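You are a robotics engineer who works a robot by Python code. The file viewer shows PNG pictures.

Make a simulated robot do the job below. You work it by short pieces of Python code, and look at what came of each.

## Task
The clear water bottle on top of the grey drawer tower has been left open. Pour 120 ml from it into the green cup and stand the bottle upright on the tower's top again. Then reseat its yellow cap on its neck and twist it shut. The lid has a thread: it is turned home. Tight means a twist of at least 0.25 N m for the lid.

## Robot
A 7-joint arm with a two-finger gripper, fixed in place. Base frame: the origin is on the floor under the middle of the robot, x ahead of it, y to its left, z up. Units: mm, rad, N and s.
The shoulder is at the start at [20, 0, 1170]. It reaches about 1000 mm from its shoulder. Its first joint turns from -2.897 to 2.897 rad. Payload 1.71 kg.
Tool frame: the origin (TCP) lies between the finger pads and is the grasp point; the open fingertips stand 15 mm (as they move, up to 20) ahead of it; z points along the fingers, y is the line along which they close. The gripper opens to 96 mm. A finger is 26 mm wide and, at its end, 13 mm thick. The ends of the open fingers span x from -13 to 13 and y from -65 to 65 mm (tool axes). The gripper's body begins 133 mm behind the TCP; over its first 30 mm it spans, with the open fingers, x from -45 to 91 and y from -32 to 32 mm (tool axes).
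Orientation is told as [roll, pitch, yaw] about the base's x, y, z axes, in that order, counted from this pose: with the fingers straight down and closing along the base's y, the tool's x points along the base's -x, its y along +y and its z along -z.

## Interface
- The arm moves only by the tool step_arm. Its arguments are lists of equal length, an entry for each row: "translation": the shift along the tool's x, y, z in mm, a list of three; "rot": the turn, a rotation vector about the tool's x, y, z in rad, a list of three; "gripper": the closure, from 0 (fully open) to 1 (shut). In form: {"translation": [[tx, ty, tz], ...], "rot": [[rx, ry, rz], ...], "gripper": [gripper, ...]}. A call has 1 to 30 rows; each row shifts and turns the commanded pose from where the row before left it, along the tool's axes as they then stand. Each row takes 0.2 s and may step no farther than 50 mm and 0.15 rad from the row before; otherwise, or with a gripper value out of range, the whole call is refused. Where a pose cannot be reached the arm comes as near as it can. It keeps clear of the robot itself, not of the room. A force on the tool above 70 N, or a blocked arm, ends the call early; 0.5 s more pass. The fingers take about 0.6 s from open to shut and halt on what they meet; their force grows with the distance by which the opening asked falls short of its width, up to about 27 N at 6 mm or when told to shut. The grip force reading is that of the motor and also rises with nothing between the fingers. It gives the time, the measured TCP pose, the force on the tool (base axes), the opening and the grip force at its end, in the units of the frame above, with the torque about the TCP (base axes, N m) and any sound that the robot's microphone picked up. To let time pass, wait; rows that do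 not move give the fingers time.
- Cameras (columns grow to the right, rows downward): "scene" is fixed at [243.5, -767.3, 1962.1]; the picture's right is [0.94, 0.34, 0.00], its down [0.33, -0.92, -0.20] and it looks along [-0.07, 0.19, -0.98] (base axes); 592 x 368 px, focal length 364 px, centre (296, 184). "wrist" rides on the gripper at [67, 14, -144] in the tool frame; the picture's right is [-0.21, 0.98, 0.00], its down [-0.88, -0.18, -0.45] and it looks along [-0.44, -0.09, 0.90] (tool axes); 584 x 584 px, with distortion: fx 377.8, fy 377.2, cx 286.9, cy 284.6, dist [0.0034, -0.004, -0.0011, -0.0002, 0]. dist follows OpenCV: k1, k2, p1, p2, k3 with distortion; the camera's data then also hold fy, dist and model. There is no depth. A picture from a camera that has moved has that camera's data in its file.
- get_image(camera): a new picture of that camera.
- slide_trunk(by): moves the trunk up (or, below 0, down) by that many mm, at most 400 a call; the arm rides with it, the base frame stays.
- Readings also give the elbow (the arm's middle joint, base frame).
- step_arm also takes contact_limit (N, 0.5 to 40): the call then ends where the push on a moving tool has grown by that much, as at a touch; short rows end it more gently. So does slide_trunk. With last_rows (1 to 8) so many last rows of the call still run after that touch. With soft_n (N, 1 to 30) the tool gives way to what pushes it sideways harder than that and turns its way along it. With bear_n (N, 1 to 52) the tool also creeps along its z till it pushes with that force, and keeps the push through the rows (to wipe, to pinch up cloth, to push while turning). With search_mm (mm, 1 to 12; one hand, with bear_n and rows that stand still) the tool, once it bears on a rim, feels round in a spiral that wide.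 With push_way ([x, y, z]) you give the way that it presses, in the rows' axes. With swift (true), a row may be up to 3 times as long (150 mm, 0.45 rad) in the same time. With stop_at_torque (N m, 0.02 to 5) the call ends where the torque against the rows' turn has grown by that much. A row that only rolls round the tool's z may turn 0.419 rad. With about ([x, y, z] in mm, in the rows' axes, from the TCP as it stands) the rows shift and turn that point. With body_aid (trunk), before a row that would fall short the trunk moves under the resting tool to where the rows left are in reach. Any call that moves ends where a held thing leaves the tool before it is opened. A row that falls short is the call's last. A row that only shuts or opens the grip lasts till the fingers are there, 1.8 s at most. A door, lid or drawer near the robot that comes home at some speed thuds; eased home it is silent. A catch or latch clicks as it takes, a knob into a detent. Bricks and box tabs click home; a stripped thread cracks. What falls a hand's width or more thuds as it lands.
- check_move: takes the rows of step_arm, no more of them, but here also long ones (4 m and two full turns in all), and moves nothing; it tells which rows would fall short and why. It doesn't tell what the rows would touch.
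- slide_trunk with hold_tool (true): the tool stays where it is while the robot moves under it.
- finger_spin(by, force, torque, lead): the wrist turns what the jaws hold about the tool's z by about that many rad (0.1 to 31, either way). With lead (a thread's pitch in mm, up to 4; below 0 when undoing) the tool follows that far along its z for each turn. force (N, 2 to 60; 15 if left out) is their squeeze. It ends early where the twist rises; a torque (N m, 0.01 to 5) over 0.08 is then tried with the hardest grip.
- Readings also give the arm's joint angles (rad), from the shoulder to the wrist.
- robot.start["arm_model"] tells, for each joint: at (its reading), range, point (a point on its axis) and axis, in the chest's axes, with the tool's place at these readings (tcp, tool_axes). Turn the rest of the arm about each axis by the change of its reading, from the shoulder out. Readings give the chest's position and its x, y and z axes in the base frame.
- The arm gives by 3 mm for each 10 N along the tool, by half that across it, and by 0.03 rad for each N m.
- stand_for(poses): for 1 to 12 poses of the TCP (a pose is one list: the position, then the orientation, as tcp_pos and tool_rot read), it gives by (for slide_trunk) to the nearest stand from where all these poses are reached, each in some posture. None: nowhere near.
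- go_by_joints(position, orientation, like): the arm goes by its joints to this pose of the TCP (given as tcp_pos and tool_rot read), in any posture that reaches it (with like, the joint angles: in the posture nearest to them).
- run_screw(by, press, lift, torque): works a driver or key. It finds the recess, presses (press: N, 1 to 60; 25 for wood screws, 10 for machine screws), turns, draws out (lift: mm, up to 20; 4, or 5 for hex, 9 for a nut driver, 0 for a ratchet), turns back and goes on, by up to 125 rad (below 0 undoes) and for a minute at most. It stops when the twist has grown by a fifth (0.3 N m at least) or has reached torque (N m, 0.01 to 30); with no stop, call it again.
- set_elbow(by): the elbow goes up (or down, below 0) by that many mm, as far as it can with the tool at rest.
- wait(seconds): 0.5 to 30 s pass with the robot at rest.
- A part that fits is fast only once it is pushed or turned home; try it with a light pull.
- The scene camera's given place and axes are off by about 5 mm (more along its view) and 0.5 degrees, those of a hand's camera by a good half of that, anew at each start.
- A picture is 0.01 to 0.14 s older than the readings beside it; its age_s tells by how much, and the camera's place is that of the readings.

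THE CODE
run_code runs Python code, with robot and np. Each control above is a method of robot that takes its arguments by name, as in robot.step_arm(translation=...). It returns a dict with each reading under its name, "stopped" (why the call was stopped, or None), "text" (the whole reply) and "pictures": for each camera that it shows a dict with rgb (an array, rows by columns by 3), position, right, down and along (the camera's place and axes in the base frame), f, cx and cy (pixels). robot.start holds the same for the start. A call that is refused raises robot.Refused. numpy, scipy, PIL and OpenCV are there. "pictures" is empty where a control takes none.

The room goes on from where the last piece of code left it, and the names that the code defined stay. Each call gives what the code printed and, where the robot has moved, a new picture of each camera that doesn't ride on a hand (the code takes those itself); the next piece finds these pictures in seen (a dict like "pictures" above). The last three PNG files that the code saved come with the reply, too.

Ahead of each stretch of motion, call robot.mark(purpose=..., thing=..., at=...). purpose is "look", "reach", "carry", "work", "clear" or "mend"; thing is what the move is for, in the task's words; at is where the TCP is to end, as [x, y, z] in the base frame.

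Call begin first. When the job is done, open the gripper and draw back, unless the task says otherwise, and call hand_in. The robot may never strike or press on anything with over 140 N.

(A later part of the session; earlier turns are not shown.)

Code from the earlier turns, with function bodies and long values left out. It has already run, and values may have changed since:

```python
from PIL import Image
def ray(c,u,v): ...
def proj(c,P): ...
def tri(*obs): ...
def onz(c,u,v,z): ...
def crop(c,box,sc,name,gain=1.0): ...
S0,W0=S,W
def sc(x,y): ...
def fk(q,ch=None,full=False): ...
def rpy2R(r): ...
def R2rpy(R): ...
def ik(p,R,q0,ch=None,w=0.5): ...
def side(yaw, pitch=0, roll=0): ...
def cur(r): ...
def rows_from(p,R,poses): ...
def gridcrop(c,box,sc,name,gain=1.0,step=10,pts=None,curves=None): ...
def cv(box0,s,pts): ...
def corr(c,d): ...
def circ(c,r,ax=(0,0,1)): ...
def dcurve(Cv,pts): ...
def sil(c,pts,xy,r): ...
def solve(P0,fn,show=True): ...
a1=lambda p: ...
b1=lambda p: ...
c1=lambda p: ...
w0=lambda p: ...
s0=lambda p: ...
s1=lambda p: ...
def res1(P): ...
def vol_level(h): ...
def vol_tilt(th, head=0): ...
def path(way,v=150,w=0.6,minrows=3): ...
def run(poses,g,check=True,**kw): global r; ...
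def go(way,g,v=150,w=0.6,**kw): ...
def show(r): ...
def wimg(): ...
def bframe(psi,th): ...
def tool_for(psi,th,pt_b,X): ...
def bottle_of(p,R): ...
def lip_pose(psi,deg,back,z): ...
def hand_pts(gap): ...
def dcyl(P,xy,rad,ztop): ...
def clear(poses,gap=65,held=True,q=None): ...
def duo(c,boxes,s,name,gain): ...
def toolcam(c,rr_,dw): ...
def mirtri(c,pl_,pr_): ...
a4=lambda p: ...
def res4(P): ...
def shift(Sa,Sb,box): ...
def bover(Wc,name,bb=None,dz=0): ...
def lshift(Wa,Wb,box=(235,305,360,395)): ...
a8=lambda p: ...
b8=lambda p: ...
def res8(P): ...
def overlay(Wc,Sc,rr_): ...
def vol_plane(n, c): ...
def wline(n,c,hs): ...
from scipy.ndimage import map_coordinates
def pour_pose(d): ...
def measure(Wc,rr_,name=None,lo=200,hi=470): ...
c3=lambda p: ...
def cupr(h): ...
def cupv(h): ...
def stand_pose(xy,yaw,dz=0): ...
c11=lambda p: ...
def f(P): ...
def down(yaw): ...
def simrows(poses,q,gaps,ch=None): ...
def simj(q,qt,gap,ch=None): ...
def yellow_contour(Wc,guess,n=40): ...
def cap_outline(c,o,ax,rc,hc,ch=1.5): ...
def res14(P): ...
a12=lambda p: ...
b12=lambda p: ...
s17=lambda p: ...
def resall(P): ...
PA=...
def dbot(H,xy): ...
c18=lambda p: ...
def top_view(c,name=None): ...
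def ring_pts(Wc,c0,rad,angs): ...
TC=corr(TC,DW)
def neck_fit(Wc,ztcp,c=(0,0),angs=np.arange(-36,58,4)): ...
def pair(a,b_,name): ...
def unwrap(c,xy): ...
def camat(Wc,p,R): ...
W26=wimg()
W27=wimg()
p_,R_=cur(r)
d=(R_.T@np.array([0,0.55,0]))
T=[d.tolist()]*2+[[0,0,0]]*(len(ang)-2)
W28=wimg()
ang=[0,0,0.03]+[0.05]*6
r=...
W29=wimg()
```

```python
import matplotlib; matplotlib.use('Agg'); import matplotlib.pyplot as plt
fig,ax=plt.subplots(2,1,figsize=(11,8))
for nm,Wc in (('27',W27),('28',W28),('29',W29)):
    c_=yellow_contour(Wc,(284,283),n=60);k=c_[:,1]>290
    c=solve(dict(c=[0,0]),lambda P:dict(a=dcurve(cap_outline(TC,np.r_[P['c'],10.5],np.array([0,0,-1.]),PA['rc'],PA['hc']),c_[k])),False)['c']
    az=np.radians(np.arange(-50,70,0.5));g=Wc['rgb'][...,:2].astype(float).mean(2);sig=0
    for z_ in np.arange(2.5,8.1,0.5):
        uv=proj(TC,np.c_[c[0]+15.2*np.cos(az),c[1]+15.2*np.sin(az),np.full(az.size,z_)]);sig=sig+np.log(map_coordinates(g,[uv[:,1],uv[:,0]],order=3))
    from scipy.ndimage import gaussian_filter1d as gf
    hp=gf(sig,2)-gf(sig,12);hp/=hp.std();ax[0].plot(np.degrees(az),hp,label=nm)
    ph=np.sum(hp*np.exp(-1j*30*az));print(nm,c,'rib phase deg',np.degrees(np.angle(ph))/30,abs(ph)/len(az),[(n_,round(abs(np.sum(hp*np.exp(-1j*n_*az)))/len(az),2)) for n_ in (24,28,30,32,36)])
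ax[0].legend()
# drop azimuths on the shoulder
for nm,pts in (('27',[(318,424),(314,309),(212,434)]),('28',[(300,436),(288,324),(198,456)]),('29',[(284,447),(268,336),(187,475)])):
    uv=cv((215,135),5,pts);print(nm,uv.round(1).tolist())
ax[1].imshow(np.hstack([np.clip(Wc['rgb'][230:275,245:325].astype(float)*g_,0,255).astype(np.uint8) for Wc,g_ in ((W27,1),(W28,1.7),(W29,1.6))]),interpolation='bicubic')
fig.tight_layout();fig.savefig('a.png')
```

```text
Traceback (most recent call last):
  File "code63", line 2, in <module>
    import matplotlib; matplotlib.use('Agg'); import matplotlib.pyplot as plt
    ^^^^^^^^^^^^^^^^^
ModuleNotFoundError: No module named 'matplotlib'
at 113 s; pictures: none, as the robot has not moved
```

```python
from scipy.ndimage import gaussian_filter1d as gf
strips=[]
for nm,Wc in (('27',W27),('28',W28),('29',W29)):
    c_=yellow_contour(Wc,(284,283),n=60);k=c_[:,1]>290
    c=solve(dict(c=[0,0]),lambda P:dict(a=dcurve(cap_outline(TC,np.r_[P['c'],10.5],np.array([0,0,-1.]),PA['rc'],PA['hc']),c_[k])),False)['c']
    az=np.radians(np.arange(-50,70,0.5));g=Wc['rgb'][...,:2].astype(float).mean(2);sig=0
    for z_ in np.arange(2.5,8.1,0.5):
        uv=proj(TC,np.c_[c[0]+15.2*np.cos(az),c[1]+15.2*np.sin(az),np.full(az.size,z_)]);sig=sig+np.log(map_coordinates(g,[uv[:,1],uv[:,0]],order=3))
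    hp=gf(sig,2)-gf(sig,12);hp/=hp.std();strips.append(np.tile(np.clip(128+55*hp,0,255),(25,1)))
    print(nm,c,[(n_,round(abs(np.sum(hp*np.exp(-1j*n_*az)))/len(az),2),round(np.degrees(np.angle(np.sum(hp*np.exp(-1j*n_*az))))/n_,1)) for n_ in (24,28,30,32,36)])
Image.fromarray(np.vstack(strips).astype(np.uint8)).resize((960,300)).save('a.png')
Image.fromarray(np.vstack([np.clip(Wc['rgb'][230:275,245:325].astype(float)*g_,0,255).astype(np.uint8) for Wc,g_ in ((W27,1),(W28,1.7),(W29,1.6))])).resize((640,1080),Image.BICUBIC).save('b.png')
```

```text
27 [ 0.111 -0.288] [(24, np.float64(0.08), np.float64(-3.9)), (28, np.float64(0.28), np.float64(-2.1)), (30, np.float64(0.55), np.float64(-2.9)), (32, np.float64(0.26), np.float64(-3.1)), (36, np.float64(0.11), np.float64(-2.1))]
28 [-0.891 -0.423] [(24, np.float64(0.21), np.float64(-6.1)), (28, np.float64(0.19), np.float64(0.6)), (30, np.float64(0.22), np.float64(-2.8)), (32, np.float64(0.14), np.float64(-4.6)), (36, np.float64(0.08), np.float64(2.5))]
29 [-1.456 -0.405] [(24, np.float64(0.21), np.float64(-3.7)), (28, np.float64(0.25), np.float64(2.1)), (30, np.float64(0.19), np.float64(-0.3)), (32, np.float64(0.08), np.float64(-2.0)), (36, np.float64(0.15), np.float64(4.4))]
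at 113 s; pictures: a.png, b.png
```

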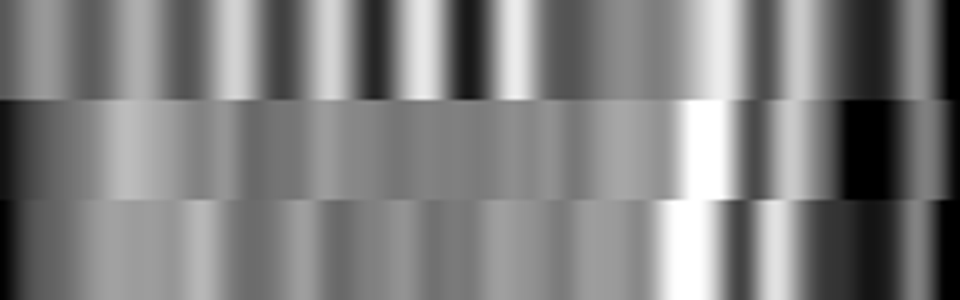

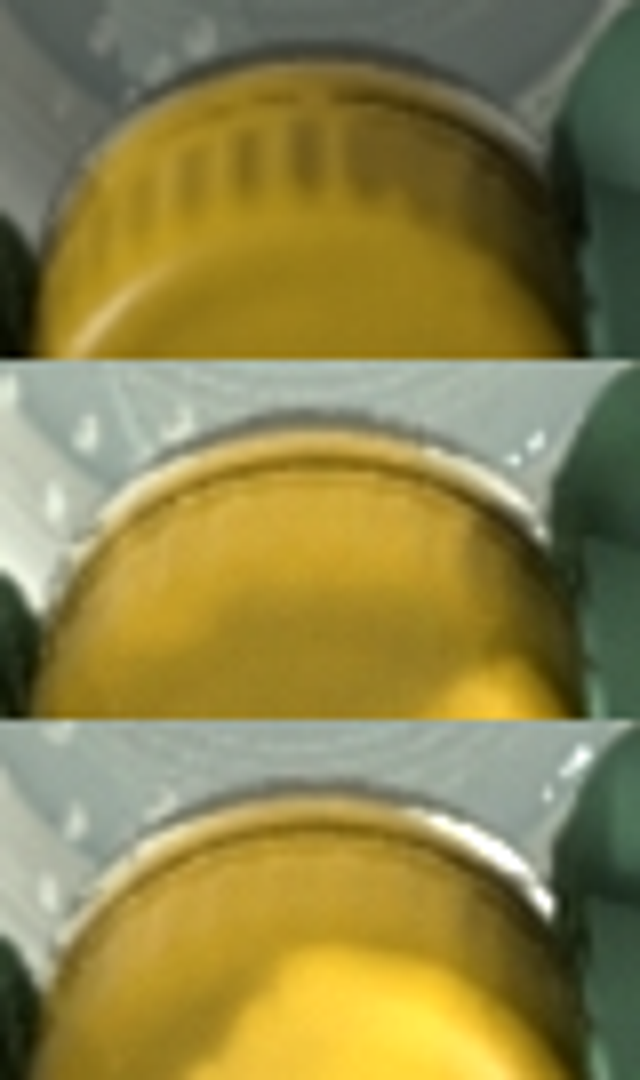

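```python
robot.mark(purpose='clear',thing='yellow cap',at=[170,-610,1190])
r=robot.step_arm(translation=[[0,0,0]]*6,rot=[[0,0,0]]*6,gripper=[1]*6,bear_n=2);show(r)
if r['wrist_force'][2]<8:
    r=robot.step_arm(translation=[[0,0,0]],rot=[[0,0,0]],gripper=[0.35]);show(r)
    W30=wimg();r30=r
    p_,R_=cur(r);Rup=down(R2rpy(R_)[2])
    if r['finger_gap']>55:
        wy=[(p_+[0,1,45],Rup),(np.array([170,-610,1190.]),down(-2.2))]
        plu=path([cur(r)]+wy,v=130,w=0.7)
        run(plu,[0.35,0.3,0.2,0.1]+[0]*(len(plu)-4));show(r)
W31=wimg();r31=r
crop(W31,(0,0,584,584),2,'a.png',1.2)
S31=robot.get_image(camera='scene')['pictures']['scene']
```

```text
{'t': 114.6, 'stopped': None, 'tcp_pos': [208.1, -686.4, 1091.3], 'tool_rot': [0.013, 0.003, -2.939], 'wrist_force': [0.6, -1.3, 1.1], 'mean force': [0.12, -1.51, 13.38], 'torque': [-0.32, -0.05, 0.06], 'finger_gap': 29.6, 'grip_force': 26.7, 'joint angles': [1.129, 1.157, -0.555, 0.866, 0.56, 1.218, 1.36], 'elbow': [167.4, -351.8, 1430.2]}
{'t': 115.3, 'stopped': None, 'tcp_pos': [210.5, -685.6, 1089.5], 'tool_rot': [0.005, -0.001, -2.936], 'wrist_force': [-1.2, -0.7, 0.3], 'mean force': [0.09, -0.58, 1.16], 'torque': [-0.02, 0.02, -0.02], 'finger_gap': 62.4, 'grip_force': 0.2, 'joint angles': [1.129, 1.162, -0.555, 0.86, 0.559, 1.227, 1.365], 'elbow': [164.5, -351.4, 1432.6]}
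Traceback (most recent call last):
  File "code65", line 11, in <module>
    run(plu,[0.35,0.3,0.2,0.1]+[0]*(len(plu)-4));show(r)
    ~~~^^^^^^^^^^^^^^^^^^^^^^^^^^^^^^^^^^^^^^^^^
  File "code12", line 29, in run
    r=robot.step_arm(translation=T,rot=Ro,gripper=G,**kw);return r
Refused: row 7 steps farther than a row can; nothing moved
at 115 s; pictures: scene
```

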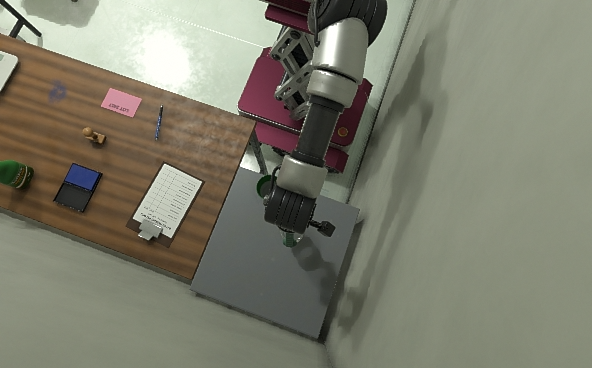

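```python
p_,R_=cur(r);Rup=down(R2rpy(R_)[2])
robot.mark(purpose='clear',thing='yellow cap',at=[212,-595,1195])
plu=path([cur(r),(p_+[0,2,45],Rup),(np.array([212,-595,1195.]),Rup)],v=130,w=0.5)
run(plu,[0.35,0.3,0.2,0.1]+[0]*(len(plu)-4));show(r)
W31=wimg();r31=r
crop(W31,(0,0,584,584),2,'a.png',1.2)
S31=robot.get_image(camera='scene')['pictures']['scene']
crop(S31,(180,140,380,350),5,'b.png',1.3)
```

```text
{'t': 117.5, 'stopped': None, 'tcp_pos': [210.2, -595.8, 1196.8], 'tool_rot': [0.002, 0.005, -2.935], 'wrist_force': [-0.1, 0.7, -0.2], 'torque': [0.03, 0.02, -0.01], 'finger_gap': 95.9, 'grip_force': 0.0, 'joint angles': [0.965, 0.808, -0.609, 1.304, 0.487, 1.171, 1.319], 'elbow': [180.1, -271.4, 1557.9]}
at 117 s; pictures: scene, a.png, b.png
```

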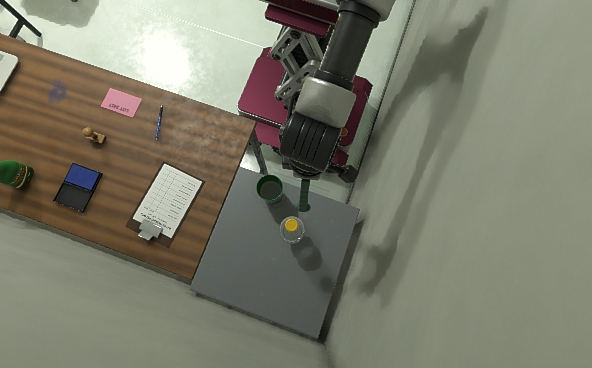

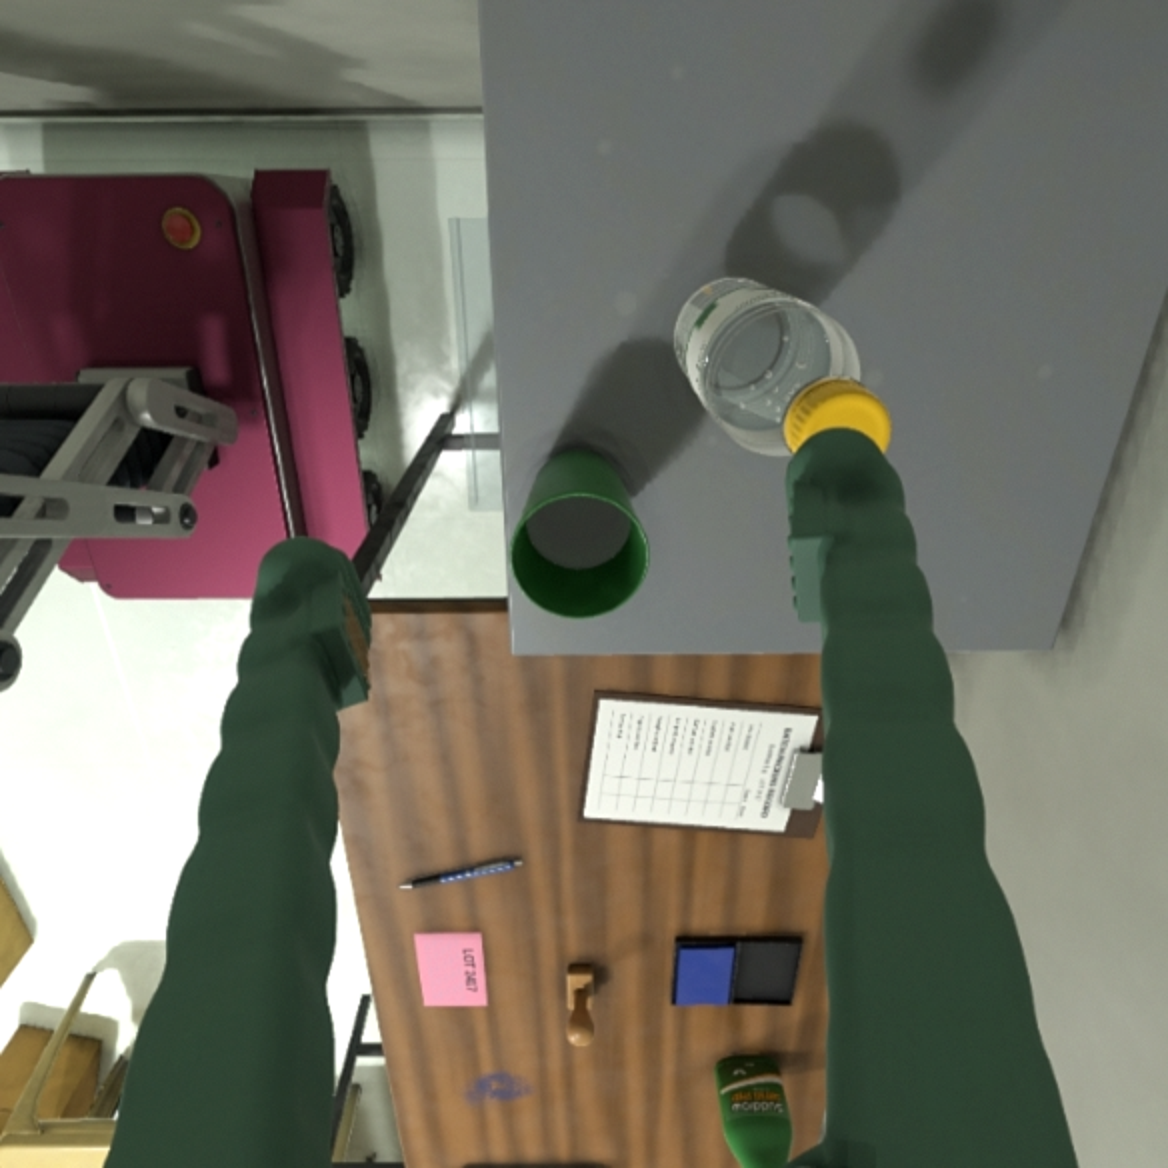

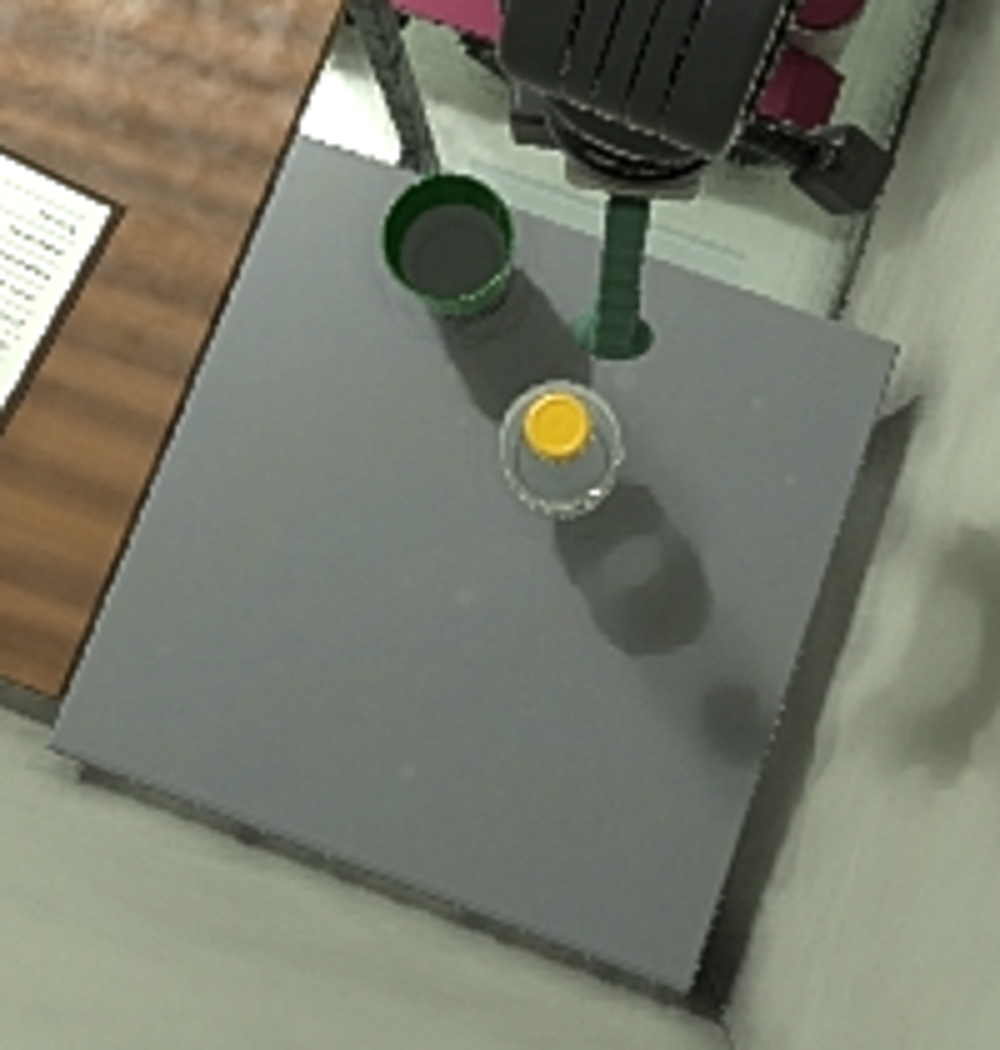

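```python
a=S0['rgb'].astype(float);b_=S31['rgb'].astype(float);b_*=np.median(a[200:300,0:180])/np.median(b_[200:300,0:180])
Image.fromarray(np.clip(np.abs(a-b_)*4,0,255).astype(np.uint8)).resize((1184,736)).save('a.png')
print('cup shift px',shift(S0,S31,(250,170,288,206)))
crop(W31,(325,125,460,240),8,'b.png',1.2)
```

```text
cup shift px (array([0., 0.]), 0.9481263160705566)
at 117 s; pictures: a.png, b.png
```

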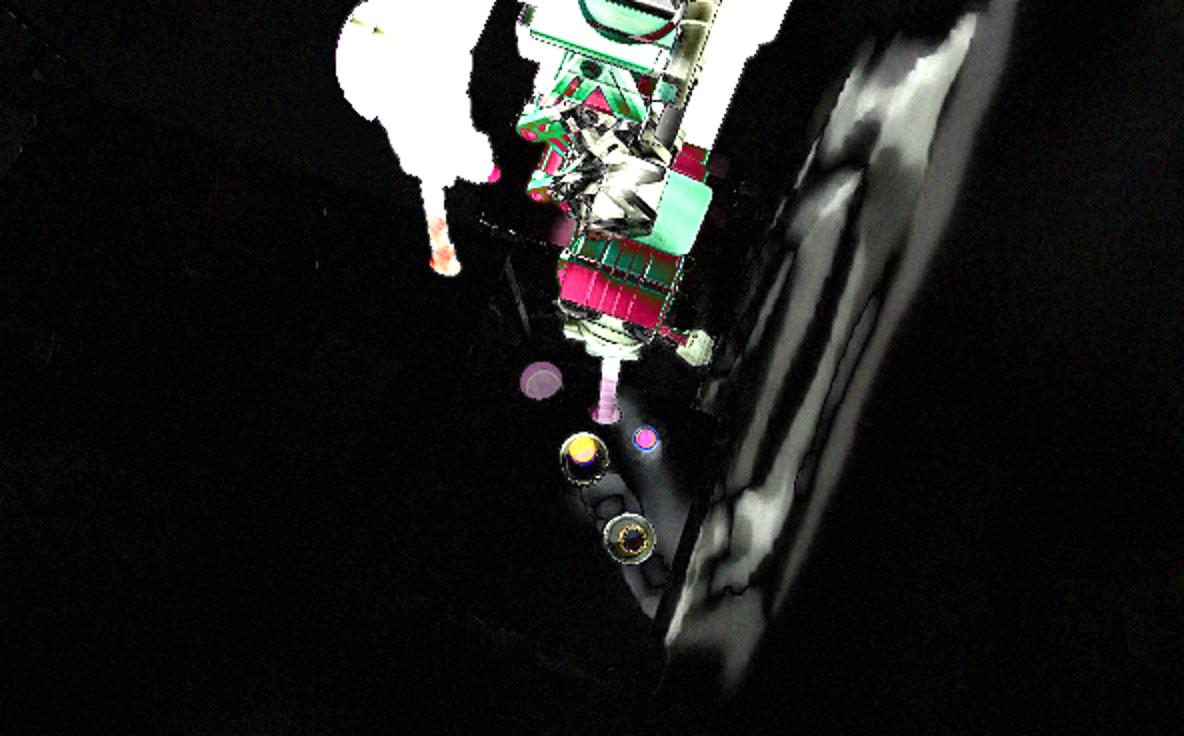

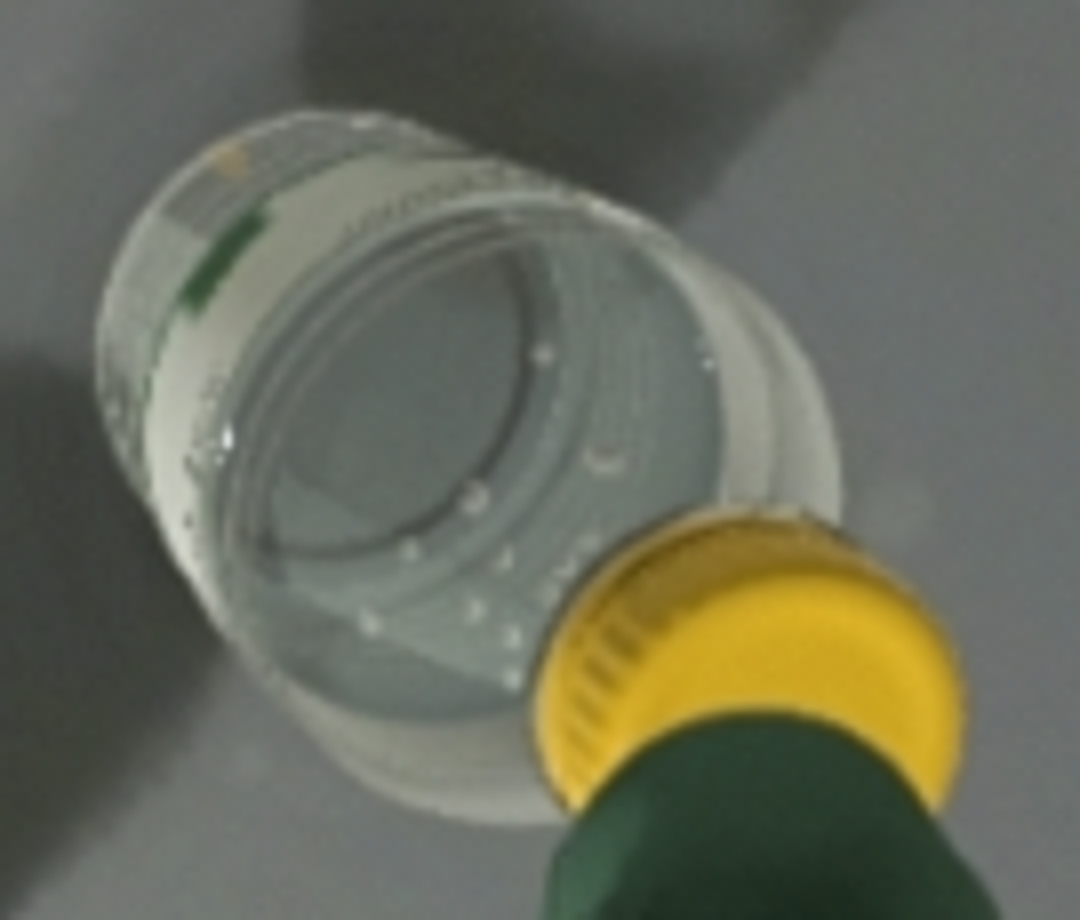

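Request:
hand_in()

```text
Handed in.
```

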